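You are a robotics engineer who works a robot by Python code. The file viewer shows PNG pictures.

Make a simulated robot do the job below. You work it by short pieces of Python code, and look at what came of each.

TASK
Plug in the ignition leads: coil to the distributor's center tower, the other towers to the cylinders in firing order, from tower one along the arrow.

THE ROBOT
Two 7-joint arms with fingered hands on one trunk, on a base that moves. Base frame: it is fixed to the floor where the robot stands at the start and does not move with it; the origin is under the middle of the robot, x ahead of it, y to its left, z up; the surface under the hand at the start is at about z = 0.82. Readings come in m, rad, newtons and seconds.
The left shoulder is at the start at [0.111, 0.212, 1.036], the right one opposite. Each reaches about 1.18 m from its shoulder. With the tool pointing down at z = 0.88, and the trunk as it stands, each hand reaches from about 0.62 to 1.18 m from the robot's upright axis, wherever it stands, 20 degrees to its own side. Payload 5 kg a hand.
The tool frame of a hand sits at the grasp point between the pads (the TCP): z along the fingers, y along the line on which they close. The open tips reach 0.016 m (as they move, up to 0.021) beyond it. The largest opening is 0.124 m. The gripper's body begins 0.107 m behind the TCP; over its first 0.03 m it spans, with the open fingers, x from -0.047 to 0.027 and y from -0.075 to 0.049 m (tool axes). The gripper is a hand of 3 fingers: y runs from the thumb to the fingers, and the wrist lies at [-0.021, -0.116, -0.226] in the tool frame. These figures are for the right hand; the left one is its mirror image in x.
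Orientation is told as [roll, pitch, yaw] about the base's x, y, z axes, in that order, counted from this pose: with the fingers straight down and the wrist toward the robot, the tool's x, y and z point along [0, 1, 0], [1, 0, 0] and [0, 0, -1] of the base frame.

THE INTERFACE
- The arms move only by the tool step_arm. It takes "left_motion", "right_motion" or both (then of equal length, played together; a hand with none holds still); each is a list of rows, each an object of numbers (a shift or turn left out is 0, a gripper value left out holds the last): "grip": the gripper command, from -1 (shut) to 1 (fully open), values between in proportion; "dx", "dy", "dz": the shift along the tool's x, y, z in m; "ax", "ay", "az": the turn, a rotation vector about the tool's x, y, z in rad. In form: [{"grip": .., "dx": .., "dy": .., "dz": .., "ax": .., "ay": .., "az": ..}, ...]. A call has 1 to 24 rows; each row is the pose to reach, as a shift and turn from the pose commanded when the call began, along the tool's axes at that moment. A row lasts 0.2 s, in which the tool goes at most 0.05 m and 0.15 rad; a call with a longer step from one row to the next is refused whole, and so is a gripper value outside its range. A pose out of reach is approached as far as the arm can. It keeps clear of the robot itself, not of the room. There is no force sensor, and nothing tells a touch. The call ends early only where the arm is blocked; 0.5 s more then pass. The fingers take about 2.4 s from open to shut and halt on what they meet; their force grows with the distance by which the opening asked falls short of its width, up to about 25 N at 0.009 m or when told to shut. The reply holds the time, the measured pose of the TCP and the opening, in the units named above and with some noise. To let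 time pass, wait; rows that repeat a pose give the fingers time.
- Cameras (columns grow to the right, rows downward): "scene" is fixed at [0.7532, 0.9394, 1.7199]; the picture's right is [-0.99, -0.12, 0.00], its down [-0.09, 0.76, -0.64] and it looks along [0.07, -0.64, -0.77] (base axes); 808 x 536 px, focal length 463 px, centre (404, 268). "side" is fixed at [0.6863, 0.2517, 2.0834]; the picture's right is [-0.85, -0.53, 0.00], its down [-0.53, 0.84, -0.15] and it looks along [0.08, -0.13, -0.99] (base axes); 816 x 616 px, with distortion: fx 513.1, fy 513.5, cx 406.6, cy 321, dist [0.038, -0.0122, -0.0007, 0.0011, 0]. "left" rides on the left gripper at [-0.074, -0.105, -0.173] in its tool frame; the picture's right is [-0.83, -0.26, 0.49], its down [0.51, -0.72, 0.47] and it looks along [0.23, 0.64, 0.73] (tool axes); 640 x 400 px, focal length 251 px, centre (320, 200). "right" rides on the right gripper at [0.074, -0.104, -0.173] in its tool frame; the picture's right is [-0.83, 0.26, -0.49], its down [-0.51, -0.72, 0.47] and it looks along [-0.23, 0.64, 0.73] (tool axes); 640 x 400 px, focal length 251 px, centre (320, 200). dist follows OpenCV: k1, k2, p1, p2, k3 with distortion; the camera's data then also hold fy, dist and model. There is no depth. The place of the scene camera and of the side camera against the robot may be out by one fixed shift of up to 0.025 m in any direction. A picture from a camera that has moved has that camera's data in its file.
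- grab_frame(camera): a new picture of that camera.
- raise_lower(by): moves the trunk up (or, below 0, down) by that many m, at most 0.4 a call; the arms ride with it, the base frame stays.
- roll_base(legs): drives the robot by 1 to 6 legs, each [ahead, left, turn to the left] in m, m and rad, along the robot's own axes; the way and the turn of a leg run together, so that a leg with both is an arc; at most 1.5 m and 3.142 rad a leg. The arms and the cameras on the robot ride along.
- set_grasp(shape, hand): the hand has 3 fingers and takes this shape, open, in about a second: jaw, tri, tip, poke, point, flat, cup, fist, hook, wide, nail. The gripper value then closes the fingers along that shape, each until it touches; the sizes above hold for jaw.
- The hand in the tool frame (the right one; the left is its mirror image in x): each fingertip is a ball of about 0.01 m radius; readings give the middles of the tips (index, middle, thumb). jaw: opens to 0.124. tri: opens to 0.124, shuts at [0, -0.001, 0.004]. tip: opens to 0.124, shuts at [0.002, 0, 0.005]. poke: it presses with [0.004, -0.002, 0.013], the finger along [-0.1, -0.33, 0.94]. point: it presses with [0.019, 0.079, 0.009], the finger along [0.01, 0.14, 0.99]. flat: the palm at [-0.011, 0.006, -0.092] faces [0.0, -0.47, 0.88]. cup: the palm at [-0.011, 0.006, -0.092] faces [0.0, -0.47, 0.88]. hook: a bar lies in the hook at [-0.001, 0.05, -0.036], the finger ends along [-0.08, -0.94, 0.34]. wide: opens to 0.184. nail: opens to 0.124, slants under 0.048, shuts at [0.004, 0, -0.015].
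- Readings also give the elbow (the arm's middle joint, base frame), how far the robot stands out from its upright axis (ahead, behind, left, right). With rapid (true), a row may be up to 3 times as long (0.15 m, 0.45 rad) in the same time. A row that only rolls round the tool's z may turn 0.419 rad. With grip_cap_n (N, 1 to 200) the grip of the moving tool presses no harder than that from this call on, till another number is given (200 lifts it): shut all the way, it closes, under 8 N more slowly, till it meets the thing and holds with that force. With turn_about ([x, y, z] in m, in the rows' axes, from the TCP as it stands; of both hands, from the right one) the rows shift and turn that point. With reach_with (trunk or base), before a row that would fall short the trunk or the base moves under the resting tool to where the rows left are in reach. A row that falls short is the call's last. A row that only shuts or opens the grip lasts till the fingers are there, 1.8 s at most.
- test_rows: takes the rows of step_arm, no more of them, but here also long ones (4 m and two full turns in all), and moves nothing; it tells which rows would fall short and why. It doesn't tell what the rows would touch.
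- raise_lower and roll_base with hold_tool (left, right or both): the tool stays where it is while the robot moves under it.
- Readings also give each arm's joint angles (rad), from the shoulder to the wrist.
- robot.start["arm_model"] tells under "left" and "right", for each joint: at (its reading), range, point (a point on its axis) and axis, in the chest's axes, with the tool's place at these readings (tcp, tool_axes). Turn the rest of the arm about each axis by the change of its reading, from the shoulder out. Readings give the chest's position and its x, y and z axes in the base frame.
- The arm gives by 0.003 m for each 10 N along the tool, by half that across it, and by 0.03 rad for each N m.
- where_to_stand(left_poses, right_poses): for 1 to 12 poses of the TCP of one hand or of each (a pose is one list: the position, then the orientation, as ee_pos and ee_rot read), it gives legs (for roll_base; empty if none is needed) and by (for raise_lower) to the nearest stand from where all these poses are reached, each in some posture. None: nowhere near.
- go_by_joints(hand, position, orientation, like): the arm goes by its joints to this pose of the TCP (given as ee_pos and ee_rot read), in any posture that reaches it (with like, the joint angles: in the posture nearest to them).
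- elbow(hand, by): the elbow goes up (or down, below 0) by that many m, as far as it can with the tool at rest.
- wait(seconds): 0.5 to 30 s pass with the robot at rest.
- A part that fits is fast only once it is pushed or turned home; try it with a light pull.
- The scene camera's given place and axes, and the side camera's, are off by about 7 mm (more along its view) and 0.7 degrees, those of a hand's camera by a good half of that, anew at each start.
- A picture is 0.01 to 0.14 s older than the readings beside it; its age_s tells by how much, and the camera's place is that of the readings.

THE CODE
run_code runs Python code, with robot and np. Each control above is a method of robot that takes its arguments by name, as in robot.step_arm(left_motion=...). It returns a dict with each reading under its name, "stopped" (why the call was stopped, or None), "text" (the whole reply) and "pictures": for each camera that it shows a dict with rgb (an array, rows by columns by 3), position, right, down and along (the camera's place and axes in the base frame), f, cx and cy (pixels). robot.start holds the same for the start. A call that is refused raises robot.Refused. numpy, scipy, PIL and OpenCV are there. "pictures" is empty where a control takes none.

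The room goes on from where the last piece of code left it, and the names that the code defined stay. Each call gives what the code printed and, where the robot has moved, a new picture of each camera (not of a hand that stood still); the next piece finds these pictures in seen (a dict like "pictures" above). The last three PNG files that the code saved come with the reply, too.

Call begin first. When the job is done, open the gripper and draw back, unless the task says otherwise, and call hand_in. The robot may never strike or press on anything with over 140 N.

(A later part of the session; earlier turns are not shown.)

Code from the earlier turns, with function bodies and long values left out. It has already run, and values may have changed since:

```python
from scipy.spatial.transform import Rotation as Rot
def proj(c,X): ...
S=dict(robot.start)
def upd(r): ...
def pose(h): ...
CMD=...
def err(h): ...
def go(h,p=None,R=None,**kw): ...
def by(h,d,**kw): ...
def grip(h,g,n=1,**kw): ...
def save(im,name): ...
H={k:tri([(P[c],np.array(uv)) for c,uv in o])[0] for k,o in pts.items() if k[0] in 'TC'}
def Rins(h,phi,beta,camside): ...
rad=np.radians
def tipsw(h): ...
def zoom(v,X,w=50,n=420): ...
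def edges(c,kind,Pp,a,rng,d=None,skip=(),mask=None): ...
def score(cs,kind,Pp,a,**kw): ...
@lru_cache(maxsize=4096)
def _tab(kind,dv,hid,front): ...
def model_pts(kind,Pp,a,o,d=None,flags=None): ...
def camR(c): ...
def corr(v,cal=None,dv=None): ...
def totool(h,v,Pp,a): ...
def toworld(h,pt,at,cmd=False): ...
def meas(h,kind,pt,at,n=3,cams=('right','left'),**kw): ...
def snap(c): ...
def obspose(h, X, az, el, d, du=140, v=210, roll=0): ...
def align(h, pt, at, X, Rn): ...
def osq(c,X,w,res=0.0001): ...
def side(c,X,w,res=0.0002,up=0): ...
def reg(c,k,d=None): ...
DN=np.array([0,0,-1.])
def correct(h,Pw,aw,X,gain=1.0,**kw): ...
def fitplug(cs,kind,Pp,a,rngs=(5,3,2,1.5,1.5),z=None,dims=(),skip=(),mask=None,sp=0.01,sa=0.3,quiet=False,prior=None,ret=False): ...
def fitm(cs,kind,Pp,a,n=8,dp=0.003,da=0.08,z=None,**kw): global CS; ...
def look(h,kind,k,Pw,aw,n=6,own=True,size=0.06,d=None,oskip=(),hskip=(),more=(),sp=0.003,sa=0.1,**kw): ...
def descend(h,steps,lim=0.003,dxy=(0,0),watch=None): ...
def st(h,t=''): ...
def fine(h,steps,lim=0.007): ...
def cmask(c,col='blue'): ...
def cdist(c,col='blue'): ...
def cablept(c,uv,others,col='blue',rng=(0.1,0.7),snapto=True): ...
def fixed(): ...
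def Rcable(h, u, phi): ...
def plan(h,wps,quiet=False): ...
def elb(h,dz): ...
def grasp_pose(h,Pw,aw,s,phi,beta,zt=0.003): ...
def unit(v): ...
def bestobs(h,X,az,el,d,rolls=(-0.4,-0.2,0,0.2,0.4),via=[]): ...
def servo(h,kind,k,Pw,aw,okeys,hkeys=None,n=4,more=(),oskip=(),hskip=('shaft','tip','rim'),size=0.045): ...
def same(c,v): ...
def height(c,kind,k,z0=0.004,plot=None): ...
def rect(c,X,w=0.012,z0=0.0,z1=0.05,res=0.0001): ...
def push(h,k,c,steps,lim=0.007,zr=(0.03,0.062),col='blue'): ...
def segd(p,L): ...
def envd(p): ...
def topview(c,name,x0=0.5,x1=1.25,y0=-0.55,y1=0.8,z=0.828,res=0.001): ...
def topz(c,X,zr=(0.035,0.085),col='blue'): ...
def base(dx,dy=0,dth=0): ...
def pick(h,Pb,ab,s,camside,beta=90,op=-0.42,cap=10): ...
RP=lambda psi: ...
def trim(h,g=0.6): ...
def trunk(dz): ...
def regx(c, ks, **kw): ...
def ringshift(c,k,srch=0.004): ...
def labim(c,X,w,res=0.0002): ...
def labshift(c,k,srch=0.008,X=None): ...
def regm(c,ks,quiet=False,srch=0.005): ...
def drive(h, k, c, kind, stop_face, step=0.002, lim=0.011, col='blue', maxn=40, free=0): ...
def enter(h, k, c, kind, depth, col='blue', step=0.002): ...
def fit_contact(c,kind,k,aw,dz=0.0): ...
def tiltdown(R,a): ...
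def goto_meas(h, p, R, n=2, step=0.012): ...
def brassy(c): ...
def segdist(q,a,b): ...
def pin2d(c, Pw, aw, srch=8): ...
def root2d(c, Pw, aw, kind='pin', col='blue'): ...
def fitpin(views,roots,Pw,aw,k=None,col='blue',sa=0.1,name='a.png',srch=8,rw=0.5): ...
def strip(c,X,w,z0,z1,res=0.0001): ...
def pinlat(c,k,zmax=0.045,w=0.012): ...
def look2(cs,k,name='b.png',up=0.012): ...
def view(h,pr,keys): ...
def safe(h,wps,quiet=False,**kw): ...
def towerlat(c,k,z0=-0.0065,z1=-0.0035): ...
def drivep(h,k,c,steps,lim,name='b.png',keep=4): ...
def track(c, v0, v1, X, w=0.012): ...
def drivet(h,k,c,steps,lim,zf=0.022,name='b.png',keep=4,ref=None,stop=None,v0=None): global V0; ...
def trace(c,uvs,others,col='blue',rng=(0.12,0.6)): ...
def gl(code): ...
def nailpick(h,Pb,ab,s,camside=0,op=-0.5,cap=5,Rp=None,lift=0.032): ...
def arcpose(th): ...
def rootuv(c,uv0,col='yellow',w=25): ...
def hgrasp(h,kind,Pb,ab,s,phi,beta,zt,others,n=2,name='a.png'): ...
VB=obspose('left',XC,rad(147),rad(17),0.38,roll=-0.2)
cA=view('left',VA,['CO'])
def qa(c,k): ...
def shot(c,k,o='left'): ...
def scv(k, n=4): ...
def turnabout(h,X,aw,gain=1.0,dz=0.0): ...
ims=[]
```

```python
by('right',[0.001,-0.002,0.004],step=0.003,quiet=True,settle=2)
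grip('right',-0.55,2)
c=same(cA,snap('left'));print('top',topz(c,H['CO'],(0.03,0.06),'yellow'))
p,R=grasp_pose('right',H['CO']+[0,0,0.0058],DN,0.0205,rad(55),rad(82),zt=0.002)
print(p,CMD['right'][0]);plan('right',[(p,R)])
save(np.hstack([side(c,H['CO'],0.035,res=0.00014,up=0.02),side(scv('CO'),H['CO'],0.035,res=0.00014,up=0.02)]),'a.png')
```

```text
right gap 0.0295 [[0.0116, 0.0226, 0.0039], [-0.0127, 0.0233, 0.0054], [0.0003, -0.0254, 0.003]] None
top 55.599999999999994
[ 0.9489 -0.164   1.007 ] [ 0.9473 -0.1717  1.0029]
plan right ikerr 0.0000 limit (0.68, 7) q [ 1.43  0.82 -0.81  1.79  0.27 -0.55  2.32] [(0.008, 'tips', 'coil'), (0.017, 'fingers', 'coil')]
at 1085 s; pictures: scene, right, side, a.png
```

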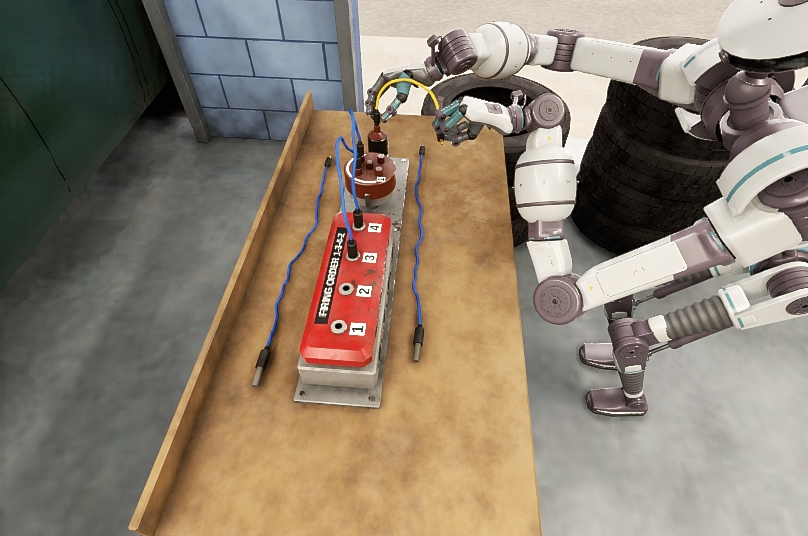

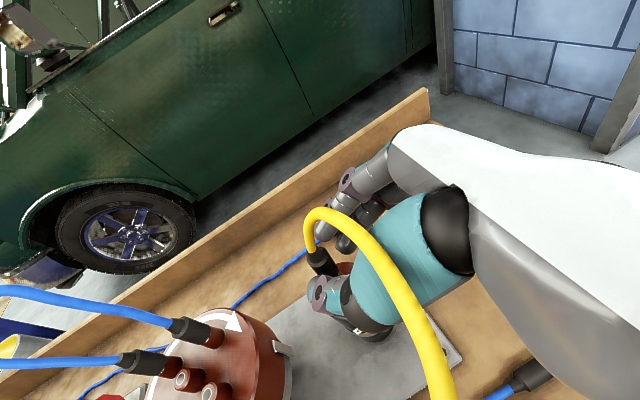

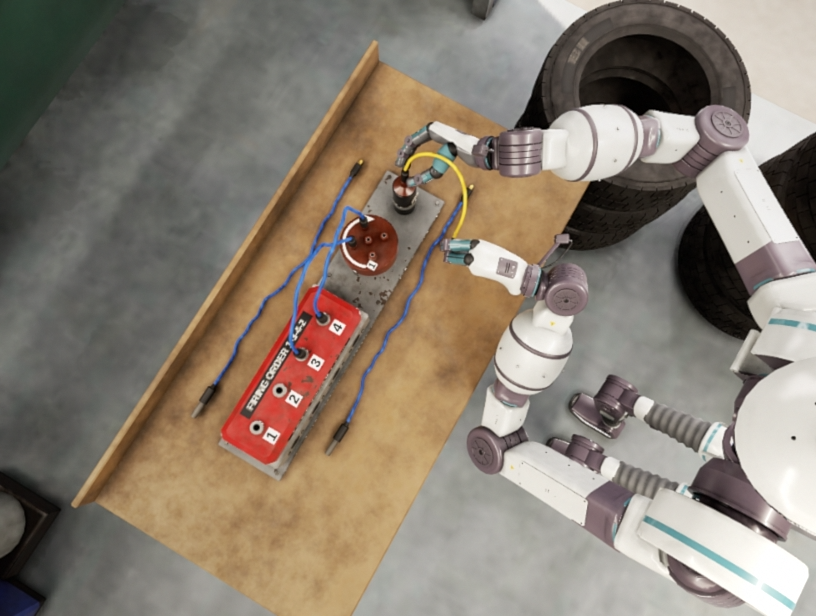

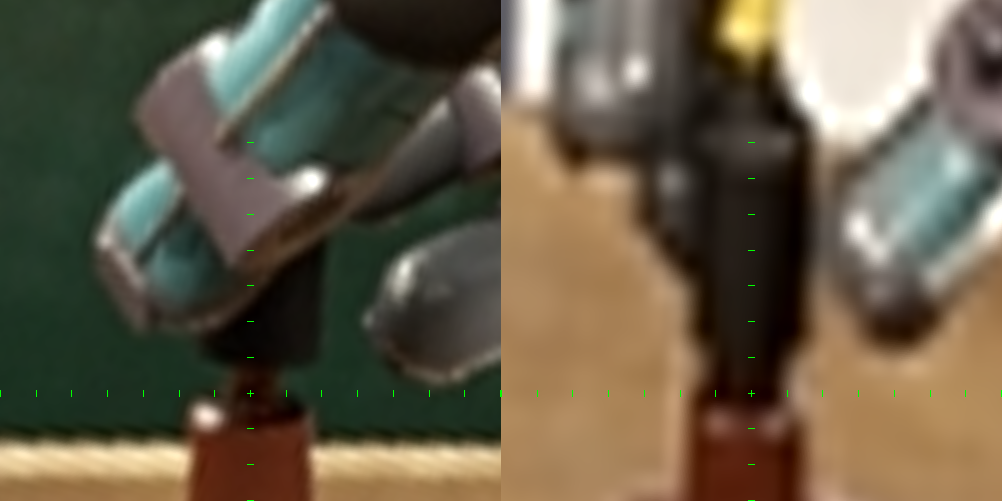

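```python
grip('right',-0.45,1)
p,R=grasp_pose('right',H['CO']+[-0.0003,-0.0008,0.0063],DN,0.0205,rad(55),rad(82),zt=0.002)
go('right',p,R,step=0.004,astep=0.06)
e=err('right')[0];go('right',p-0.5*e,R,quiet=True)
grip('right',-1,3,grip_cap_n=22)
cB=view('left',VB,['T4','TC','T1'])
print('top',topz(cB,H['CO'],(0.03,0.06),'yellow'),err('right'))
save(np.hstack([side(cB,H['CO'],0.035,res=0.00014,up=0.02),side(scv('CO'),H['CO'],0.035,res=0.00014,up=0.02)]),'a.png')
```

```text
right gap 0.0347 [[0.0121, 0.0257, 0.0042], [-0.0115, 0.0263, 0.0045], [-0.0003, -0.0278, 0.0035]] None
right at [ 0.9492 -0.166   1.0084] err mm [ 0.6 -1.2  0.9] rad [ 0.002 -0.     0.002] gap 0.0345 q [1.445, 0.833, -0.836, 1.789, 0.257, -0.541, 2.353]
right gap 0.0157 [[0.0126, 0.0137, 0.004], [-0.0127, 0.0181, 0.0044], [0.0012, -0.0149, 0.0022]] None
plan left ikerr 0.0000 limit (0.37, 4) q [ 1.37  0.53 -0.61  2.07  0.25 -1.01  0.77] [(0.016, 'forearm', 'table'), (0.069, 'tips', 'towers')]
left at [0.8519 0.0357 1.0471] err mm [-2.4  1.6  0. ] rad [-0.001  0.003  0.   ] gap 0.0075 q [1.374, 0.539, -0.614, 2.075, 0.258, -1.012, 0.773]
regm left [-0.9 -0.6  0.3 -0.3  0.5 -0.9] res px [ 0.3 -0.1 -0.1  0.2 -0.1 -0. ]
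top 44.29999999999999 (array([ 0.0003, -0.0016,  0.003 ]), array([ 0.0015, -0.001 ,  0.0019]))
at 1098 s; pictures: scene, right, left, side, a.png
```

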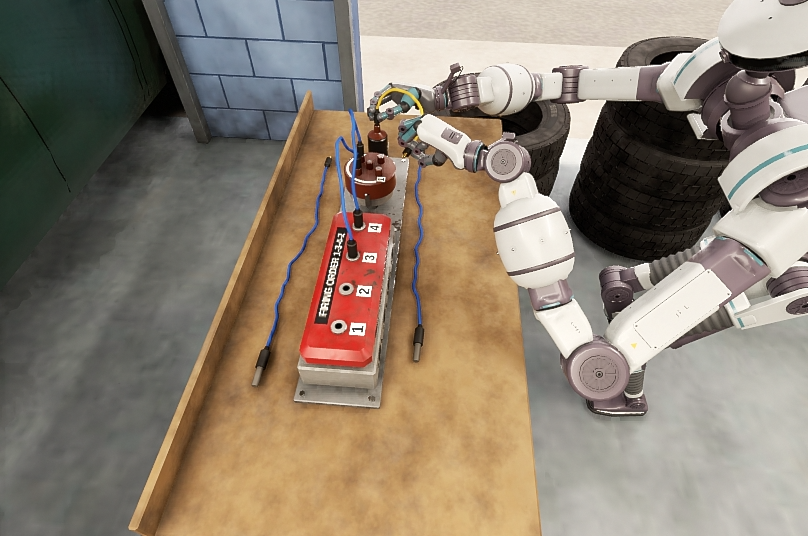

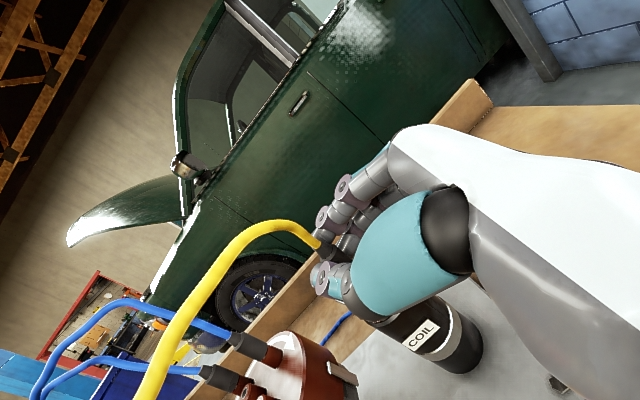

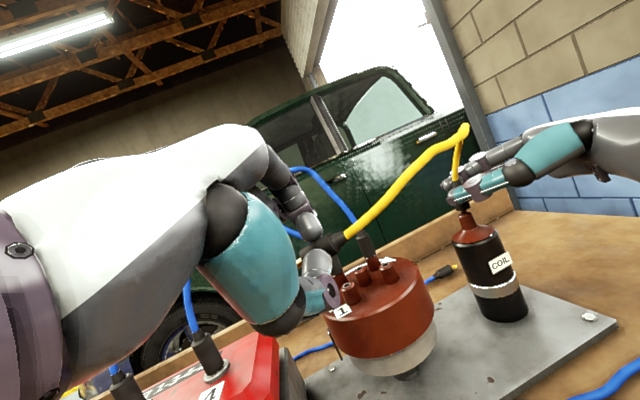

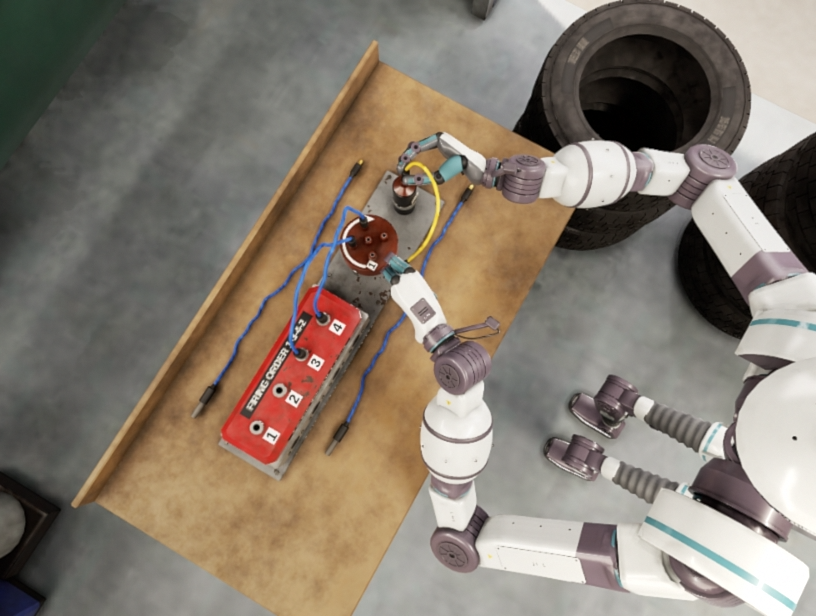

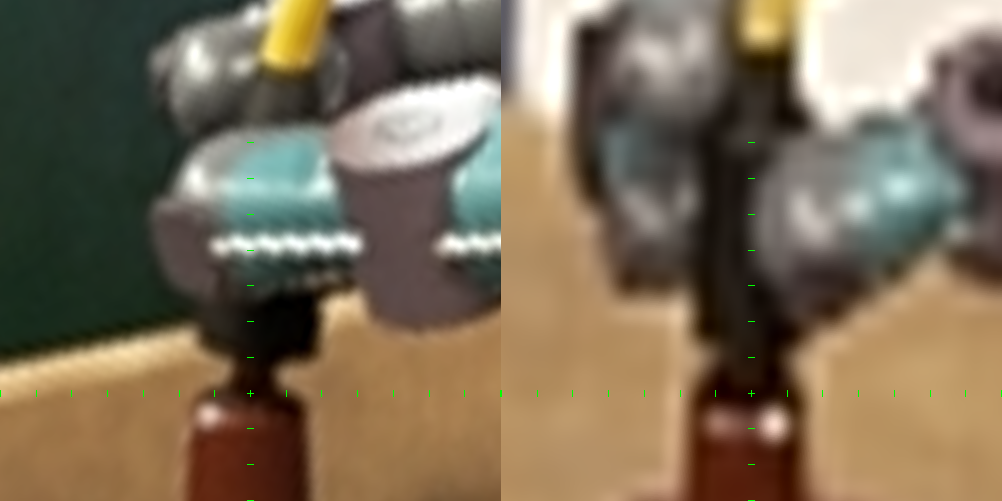

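```python
by('right',[0.0013,0.002,-0.001],step=0.002,quiet=True,settle=3)
f=drive('right','CO',cB,'pin',0.6,step=0.002,lim=0.0095,col='yellow',maxn=10)
save(np.hstack([side(same(cB,snap('left')),H['CO'],0.035,res=0.00014,up=0.02),side(scv('CO'),H['CO'],0.035,res=0.00014,up=0.02)]),'a.png')
```

```text
cmd 1.0040 z 1.0089 [ 0.6 -1.1  4.9] [ 0.001 -0.004  0.001] face 6.3 gap 0.0126
cmd 1.0020 z 1.0086 [-0.  -1.1  6.6] [-0.001 -0.004  0.002] face 5.7 gap 0.0125
cmd 1.0000 z 1.0084 [-1.5 -2.4  8.4] [ 0.001 -0.008  0.002] face 5.3 gap 0.0123
cmd 0.9980 z 1.0082 [-1.4 -2.4 10.2] [ 0.001 -0.008  0.002] face 5.1 gap 0.0123
at 1103 s; pictures: scene, side, a.png
```

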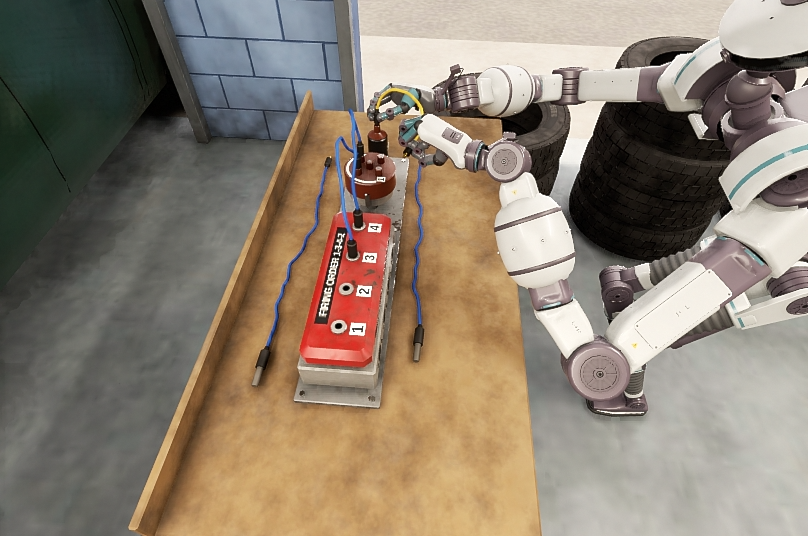

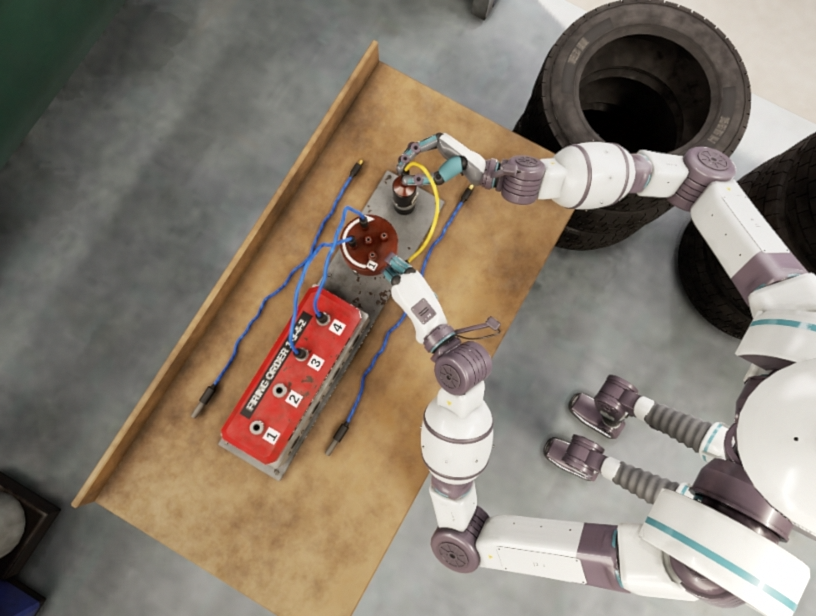

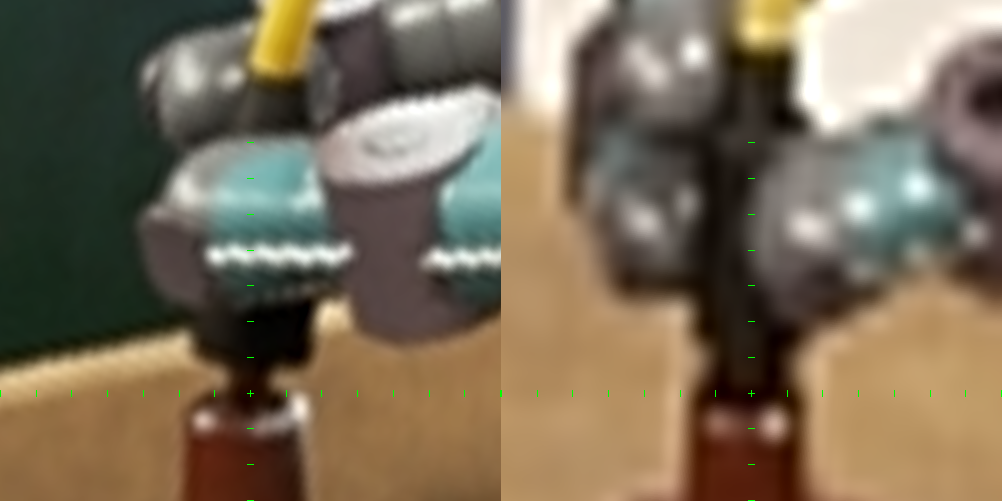

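```python
by('right',[-0.0008,-0.0012,0.007],step=0.003,quiet=True,settle=2)
turnabout('right',H['CO']+[0,0,-0.004],[0.045,0.075,-1])
im1=side(same(cB,snap('left')),H['CO'],0.035,res=0.00014,up=0.02)
f=drive('right','CO',cB,'pin',0.6,step=0.002,lim=0.009,col='yellow',maxn=10)
save(np.hstack([im1,side(same(cB,snap('left')),H['CO'],0.035,res=0.00014,up=0.02),side(scv('CO'),H['CO'],0.035,res=0.00014,up=0.02)]),'a.png')
```

```text
cmd 1.0030 z 1.0078 [ 0.4 -1.   4.8] [ 0.001 -0.008 -0.001] face 6.1 gap 0.0123
cmd 1.0010 z 1.0073 [ 0.5 -2.2  6.3] [ 0.    -0.01  -0.001] face 5.7 gap 0.0123
cmd 0.9990 z 1.0067 [-0.3 -1.1  7.7] [ 0.002 -0.012  0.001] face 4.8 gap 0.0123
cmd 0.9970 z 1.0071 [ 2.2 -1.  10.1] [ 0.002 -0.012  0.001] face 4.0 gap 0.0123
at 1109 s; pictures: scene, right, side, a.png
```

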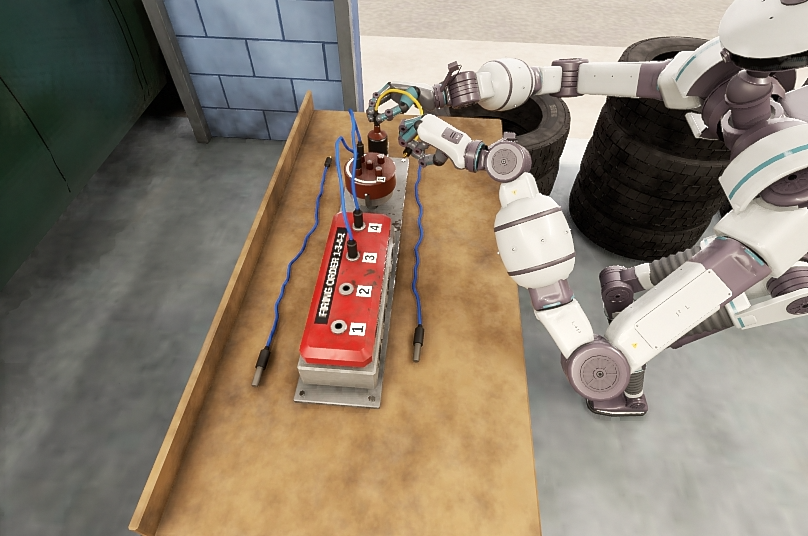

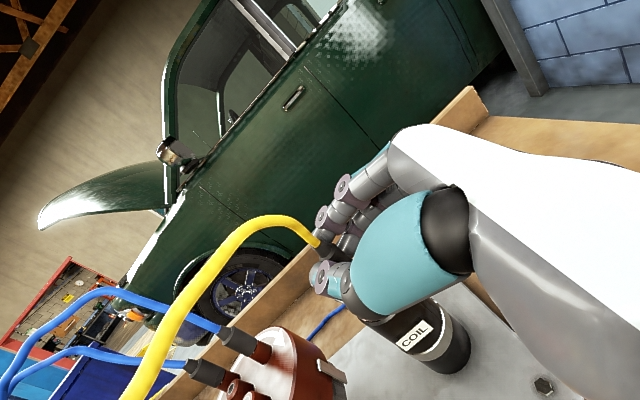

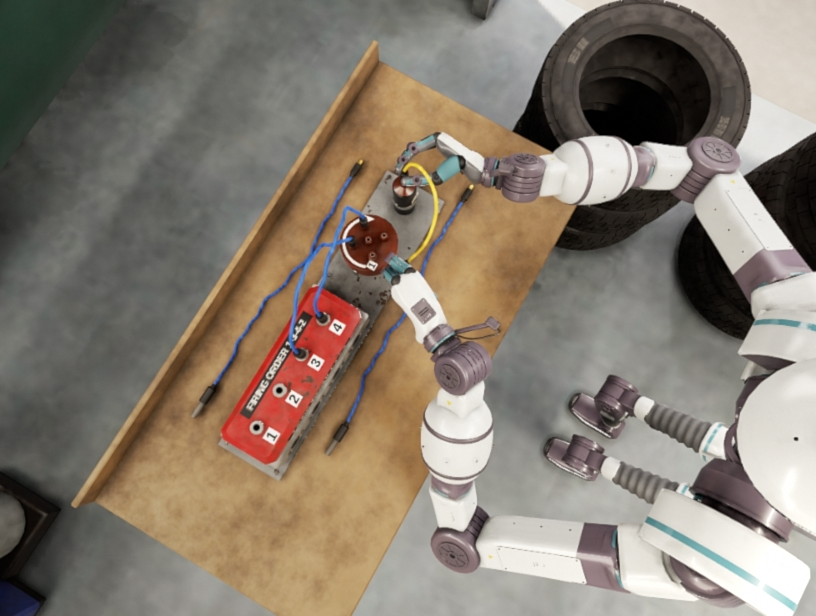

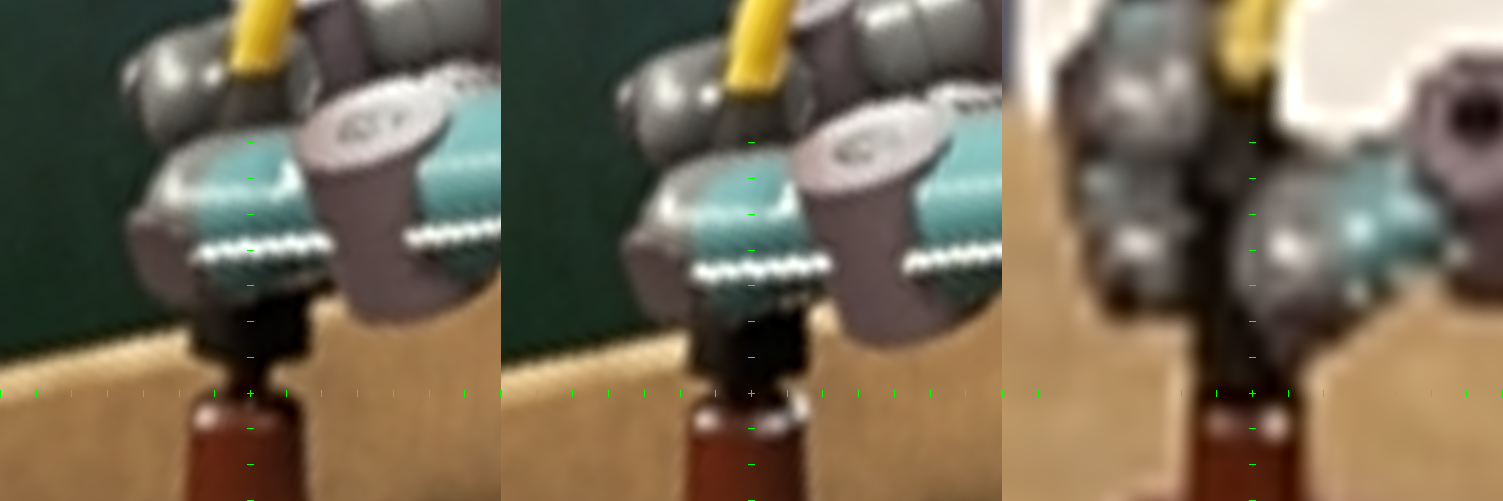

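```python
f=drive('right','CO',cB,'pin',0.6,step=0.0013,lim=0.0112,col='yellow',maxn=8)
save(np.hstack([side(same(cB,snap('left')),H['CO'],0.035,res=0.00014,up=0.02),side(scv('CO'),H['CO'],0.035,res=0.00014,up=0.02)]),'a.png')
```

```text
cmd 0.9957 z 1.0067 [ 1.9 -1.  11. ] [ 0.001 -0.014  0.001] face 3.4 gap 0.0123
cmd 0.9944 z 1.0016 [ 0.3 -1.   7.2] [ 0.001 -0.008  0.002] face 0.1 gap 0.0123
at 1111 s; pictures: scene, right, side, a.png
```

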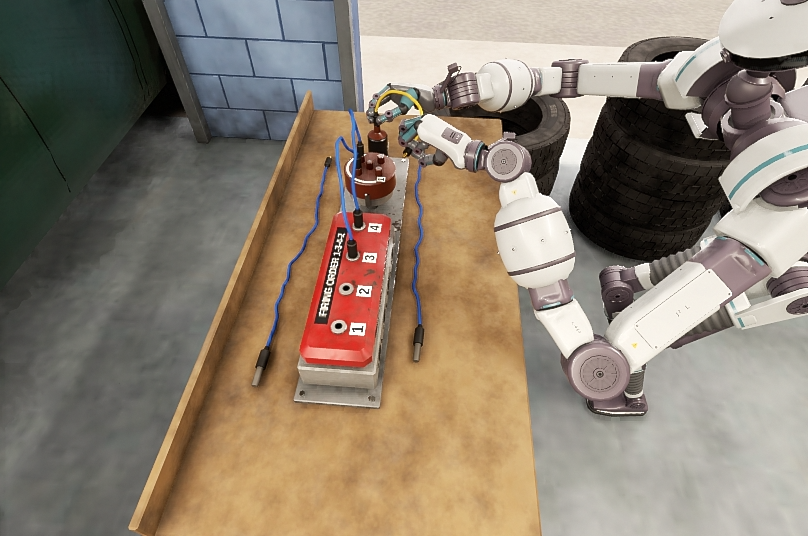

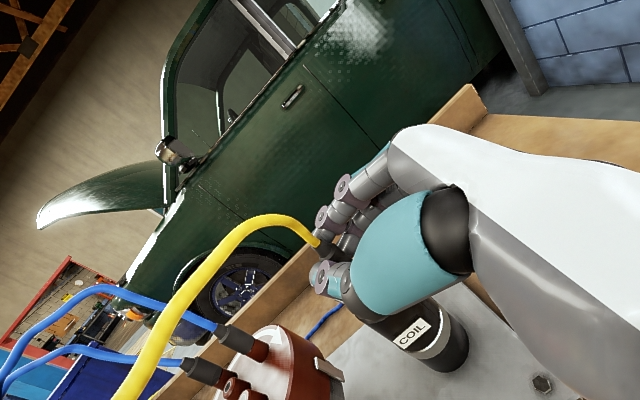

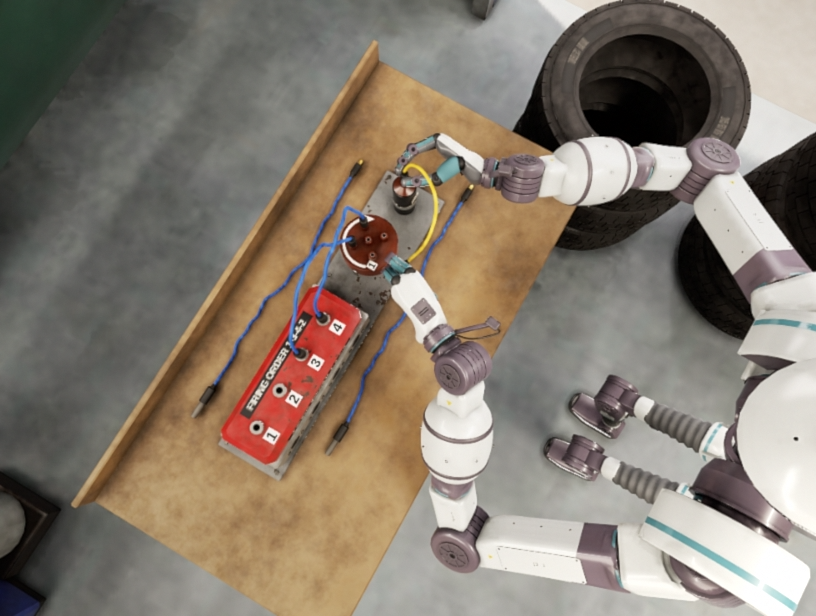

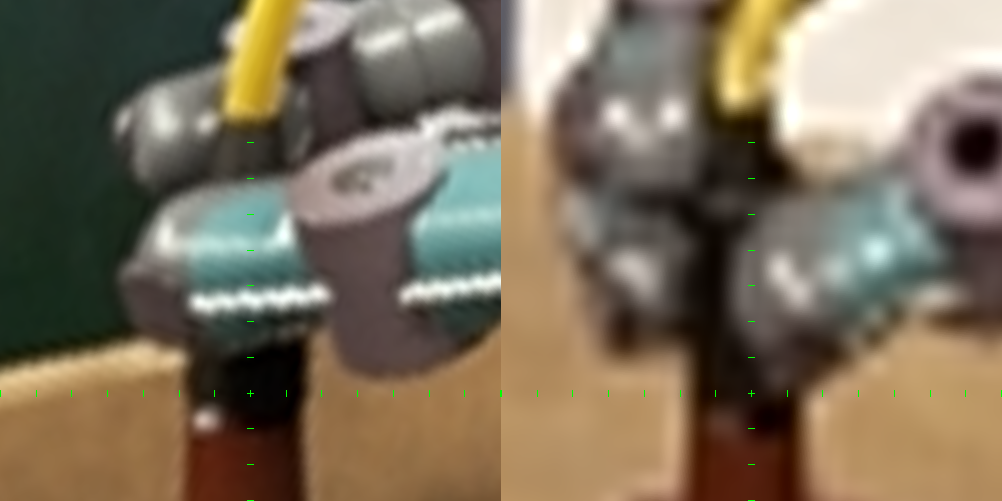

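```python
zr=(0.03,0.05)
push('right','CO',cB,[0.0015],lim=0.0095,zr=zr,col='yellow')
push('right','CO',cB,[-0.005,-0.003,-0.002],lim=1,zr=zr,col='yellow')
push('right','CO',cB,[0.004,0.004],lim=0.009,zr=zr,col='yellow')
push('right','CO',cB,[-0.0055],lim=1,zr=zr,col='yellow')
grip('right',-0.45,2)
p,R=CMD['right'];go('right',p-R[:,2]*0.025+[0,0,0.003],R,step=0.008,quiet=True)
p,R=CMD['right'];safe('right',[(p-R[:,2]*0.06+[0,-0.01,0.005],R)],step=0.015,margin=0.003)
c=same(cB,snap('left'));print(topz(c,H['CO'],zr,'yellow'))
save(np.hstack([side(c,H['T3'],0.035,res=0.00014,up=0.018),side(c,H['CO'],0.035,res=0.00014,up=0.018)]),'a.png')
```

```text
cmd 0.9929 z 1.0014 [-0.2 -1.2  8.5] [ 0.003 -0.011  0.004] top 38.1 gap 0.0123
cmd 0.9979 z 1.0018 [ 0.3 -1.2  3.9] [-0.    -0.007  0.002] top 38.4 gap 0.0122
cmd 1.0009 z 1.0026 [ 1.4 -0.9  1.7] [-0.     0.     0.002] top 38.9 gap 0.0122
cmd 1.0029 z 1.0030 [ 1.6 -0.8  0.1] [ 0.001 -0.    -0.001] top 39.3 gap 0.0118
cmd 0.9989 z 1.0025 [ 1.4 -0.8  3.6] [ 0.003 -0.008  0.002] top 39.1 gap 0.0118
cmd 0.9949 z 1.0022 [ 1.1 -1.1  7.3] [ 0.002 -0.009  0.004] top 38.7 gap 0.0118
cmd 1.0004 z 1.0026 [ 1.2 -1.2  2.2] [ 0.001 -0.004  0.002] top 39.0 gap 0.0118
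right gap 0.0346 [[0.0124, 0.027, 0.0053], [-0.0118, 0.0272, 0.0053], [-0.0005, -0.0282, 0.0024]] None
plan right ikerr 0.0000 limit (0.61, 4) q [ 1.48  1.05 -0.88  1.9   0.42 -0.53  2.3 ] [(0.024, 'tips', 'coil'), (0.051, 'fingers', 'coil')]
right at [ 0.9031 -0.238   1.0304] err mm [0.6 1.  2.9] rad [ 0.005 -0.002  0.003] gap 0.0343 q [1.494, 1.051, -0.885, 1.897, 0.431, -0.536, 2.297]
38.699999999999996
at 1122 s; pictures: scene, right, side, a.png
```

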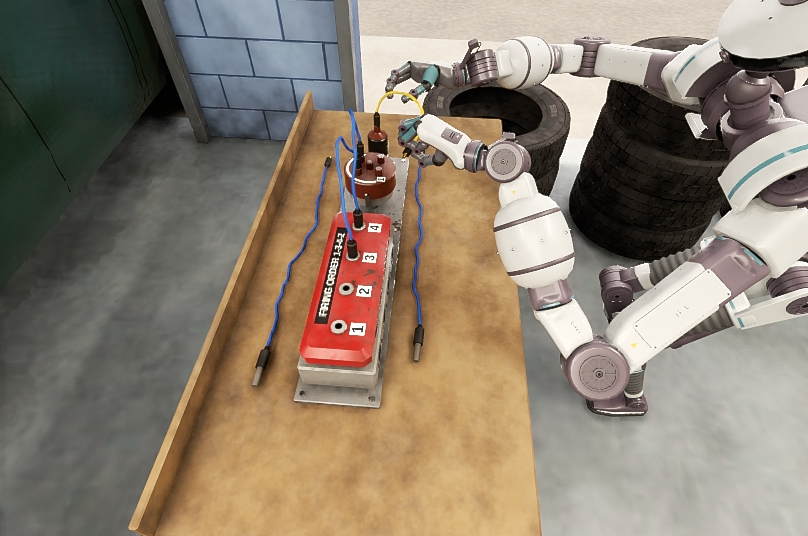

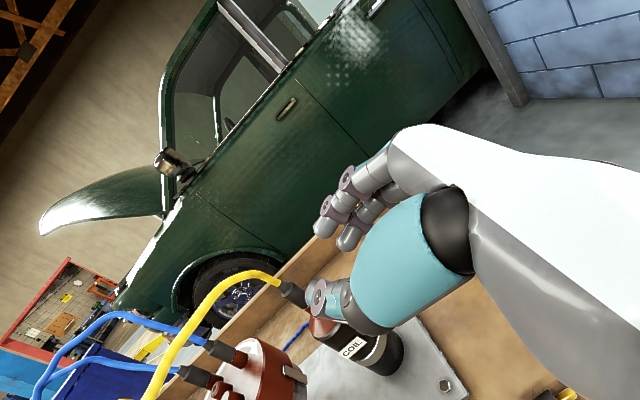

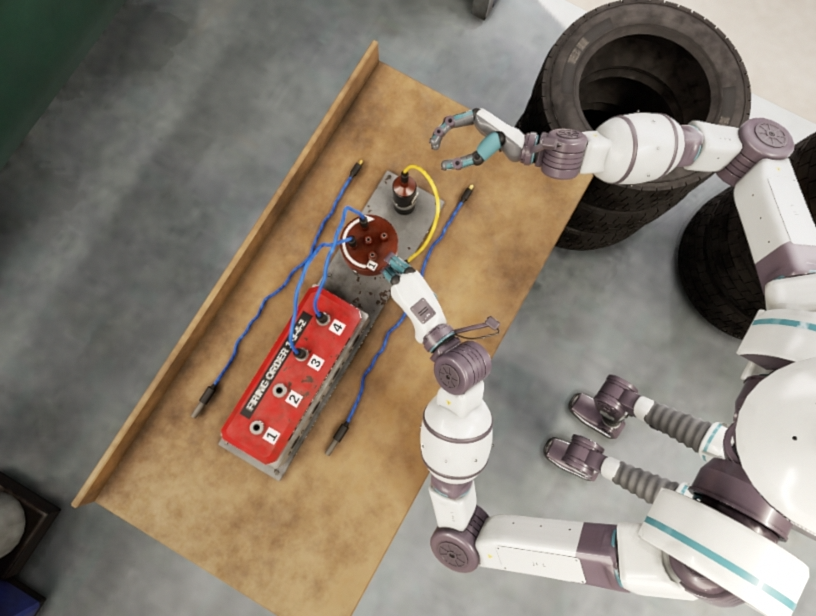

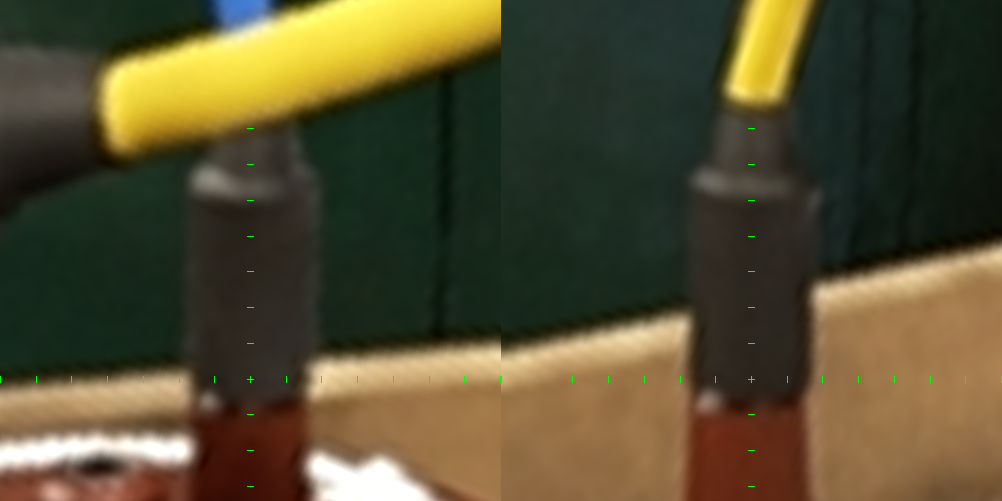

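```python
Rl=Rins('left',rad(-35),rad(82),0)
safe('left',[(np.array([0.835,0.01,1.02]),Rl)],step=0.01,astep=0.05)
Rr=Rins('right',rad(50),rad(75),0)
safe('right',[(np.array([0.83,-0.25,1.06]),CMD['right'][1]),(np.array([0.76,-0.16,1.09]),Rr)],step=0.02)
print(S['left_finger_gap'])
```

```text
plan left ikerr 0.0000 limit (0.21, 2) q [ 0.92 -0.19 -0.27  2.12 -0.42 -1.04  1.66] [(0.021, 'forearm', 'table'), (0.055, 'tips', 'cap')]
left at [0.8335 0.0109 1.0222] err mm [-1.5  0.9  2.2] rad [ 0.    -0.001 -0.001] gap 0.0075 q [1.094, 0.215, -0.56, 2.121, -0.393, -1.236, 2.133]
plan right ikerr 0.0000 limit (0.17, 4) q [ 1.49  1.09 -0.82  2.35  0.33 -1.04  2.48] [(0.084, 'tips', 'coil'), (0.109, 'fingers', 'coil')]
right at [ 0.7606 -0.1618  1.0915] err mm [ 0.6 -1.8  1.5] rad [ 0.005 -0.004  0.002] gap 0.0343 q [1.484, 1.087, -0.812, 2.344, 0.33, -1.03, 2.485]
0.0073
at 1133 s; pictures: scene, right, left, side
```

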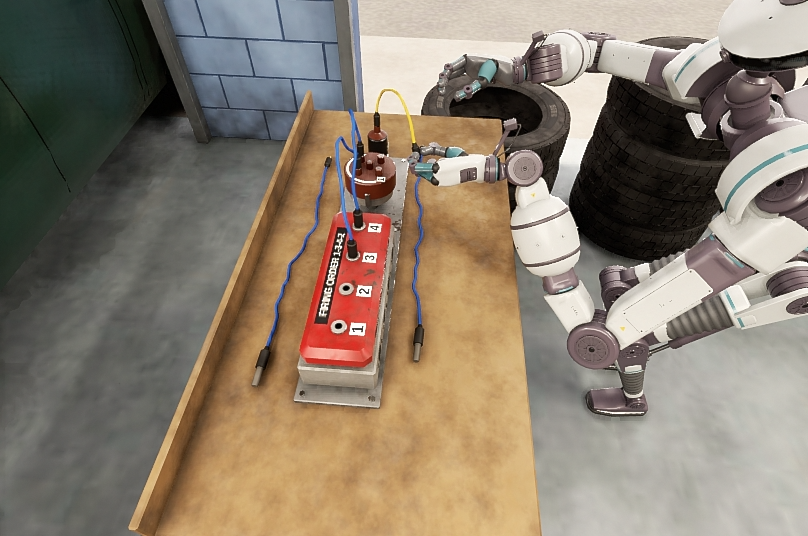

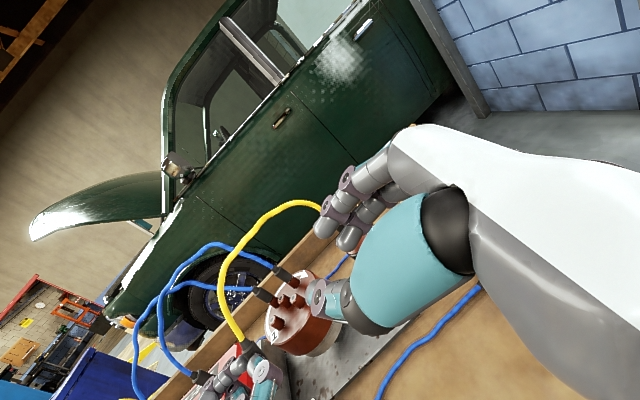

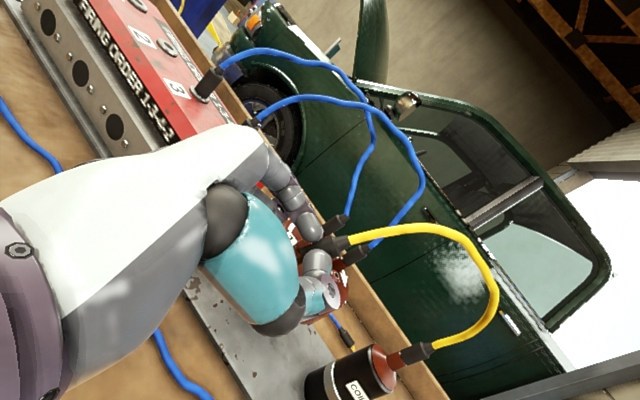

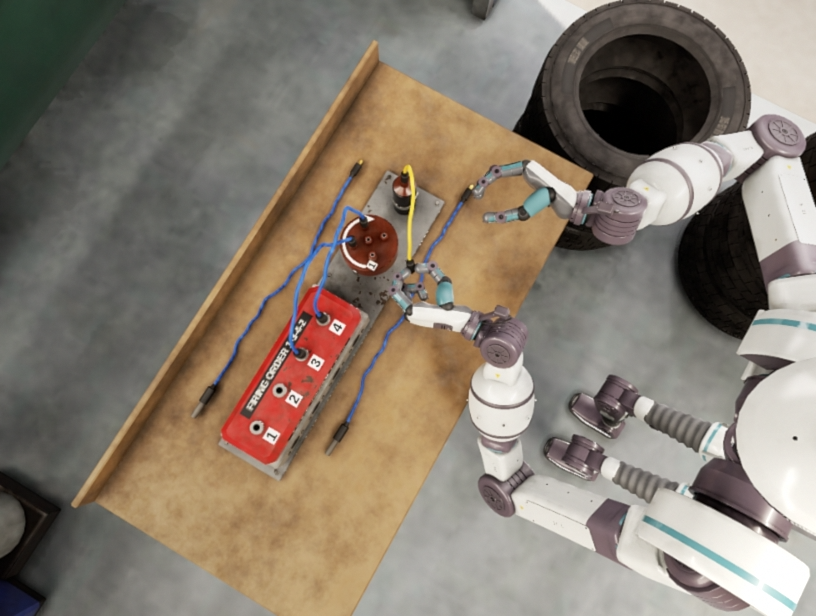

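```python
cr=corr(snap('right'));cl=corr(snap('left'));F=fixed()
pts=trace(cl,[(355,239),(385,231),(415,227),(445,231),(470,247),(488,275),(492,305),(470,332),(440,343)],[cr]+F,'yellow',rng=(0.12,0.4))
print(np.cumsum(np.linalg.norm(np.diff(pts,axis=0),axis=1)))
```

```text
(355, 239) [0.836  0.0005 1.0533] -7.7
(385, 231) [ 0.8399 -0.008   1.0753] -8.1
(415, 227) [ 0.8475 -0.0187  1.0953] -7.0
(445, 231) [ 0.8585 -0.0347  1.1107] -5.1
(470, 247) [ 0.8696 -0.0581  1.1187] -5.0
(488, 275) [ 0.8824 -0.0889  1.1163] -5.3
(492, 305) [ 0.9052 -0.126   1.1055] 12.8
(470, 332) [ 0.9349 -0.1577  1.0658] 36.5
(440, 343) [ 0.9212 -0.1477  1.0369] 65.5
[0.0238 0.0478 0.0726 0.0997 0.1332 0.1781 0.2368 0.2704]
at 1133 s; pictures: none, as the robot has not moved
```

```python
def cpinch(h,Xc,u,phi,col,tl=0,cap=6,back=0.05,via=(),margin=0.012):
    o='right' if h=='left' else 'left'
    R=Rcable(h,u,rad(phi));R=tiltdown(R,rad(tl)) if tl else R;p=Xc-R[:,2]*0.003
    if not safe(h,list(via)+[(p-R[:,2]*back,R)],margin=margin,step=0.02):return False
    upd(robot.wait(seconds=0.5));ch=corr(snap(h));co=corr(snap(o))
    X,e=cablept(ch,proj(ch,Xc),[co]+fixed(),col,rng=(0.15,0.35));t=pose(h)[1].T@(X-pose(h)[0]);print('cable at',X,e,'tool',t)
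    dlt=X-Xc;dlt-=unit(u)*(dlt@unit(u))
    if np.linalg.norm(dlt)>0.008:print('too far off');return False
    go(h,p+0.6*dlt-0.5*err(h)[0],R,step=0.012)
    grip(h,-1,3,grip_cap_n=cap);return True
Xc=(pts[2]+pts[3])/2;u=unit(pts[3]-pts[2])
ok=cpinch('right',Xc,u,38,'yellow')
save(snap('left')['rgb'],'a.png')
```

```text
plan right ikerr 0.0000 limit (0.0, 7) q [ 1.4   0.45 -0.56  2.21  0.34 -1.61  3.  ] [(0.049, 'forearm', 'table'), (0.125, 'fingers', 'cap')]
NOT MOVED every row is in reach
right fingertips at the last pose, as now bent (base frame): [[0.83, -0.077, 1.091], [0.82, -0.062, 1.075], [0.803, -0.044, 1.126]]
at 1133 s; pictures: scene, side, a.png
```

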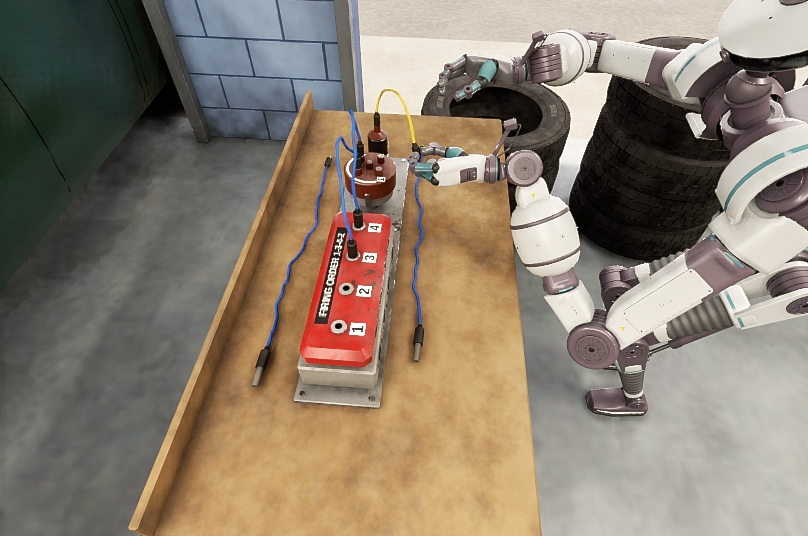

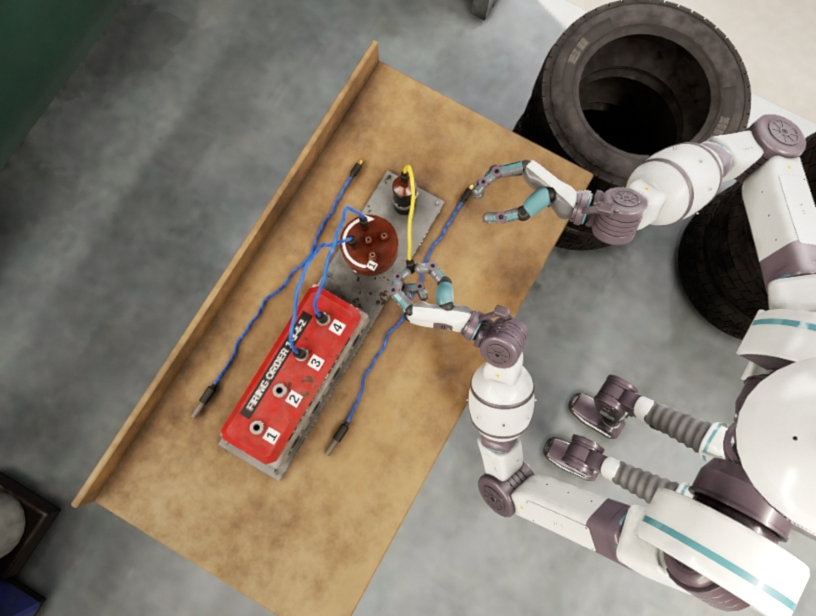

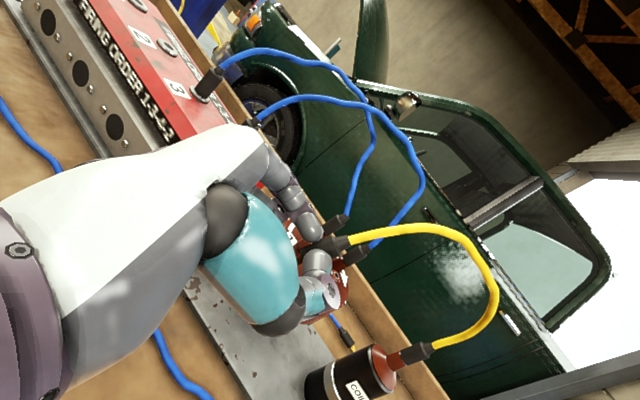

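```python
Xc=pts[2]*0.7+pts[3]*0.3;u2=unit([0.35,-0.40,0.85])
for phi in(30,40,55):
    R=Rcable('right',u2,rad(phi));p=Xc-R[:,2]*0.003;print(phi,np.round(R[:,2],2),end=' ');plan('right',[(p-R[:,2]*0.05,R),(p,R)])
```

```text
30 [ 0.83  0.54 -0.09] plan right ikerr 0.0000 limit (0.07, 7) q [ 1.6   0.48 -0.85  2.1   0.18 -1.63  2.93] [(0.052, 'forearm', 'table'), (0.107, 'fingers', 'towers')]
40 [ 0.76  0.65 -0.01] plan right ikerr 0.0000 limit (0.08, 7) q [ 1.55  0.55 -0.82  2.12  0.22 -1.43  2.91] [(0.061, 'forearm', 'table'), (0.101, 'fingers', 'towers')]
55 [0.62 0.77 0.11] plan right ikerr 0.0000 limit (0.12, 7) q [ 1.48  0.63 -0.77  2.11  0.31 -1.1   2.87] [(0.08, 'forearm', 'table'), (0.091, 'fingers', 'towers')]
at 1133 s; pictures: none, as the robot has not moved
```

```python
u2=unit([0.33,-0.36,0.87])
ok=cpinch('right',Xc,u2,45,'yellow')
save(snap('left')['rgb'],'a.png')
```

```text
plan right ikerr 0.0000 limit (0.12, 7) q [ 1.48  0.68 -0.77  2.23  0.26 -1.32  2.88] [(0.095, 'forearm', 'table'), (0.128, 'fingers', 'cap')]
right at [ 0.8139 -0.0619  1.1018] err mm [ 0.9 -1.3  2.9] rad [-0.    -0.001  0.001] gap 0.0343 q [1.361, 0.559, -0.611, 2.224, 0.236, -1.358, 2.717]
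cable at [ 0.8499 -0.0203  1.1028] -5.4 tool [-0.0024 -0.0039  0.0547]
right at [ 0.8477 -0.0223  1.1015] err mm [0.3 0.5 1.9] rad [0.002 0.001 0.002] gap 0.0343 q [1.374, 0.422, -0.609, 2.119, 0.169, -1.354, 2.648]
right gap 0.0 [[0.0144, 0.007, 0.006], [-0.0117, 0.0055, 0.006], [-0.0001, -0.0167, 0.0044]] None
at 1140 s; pictures: scene, right, side, a.png
```

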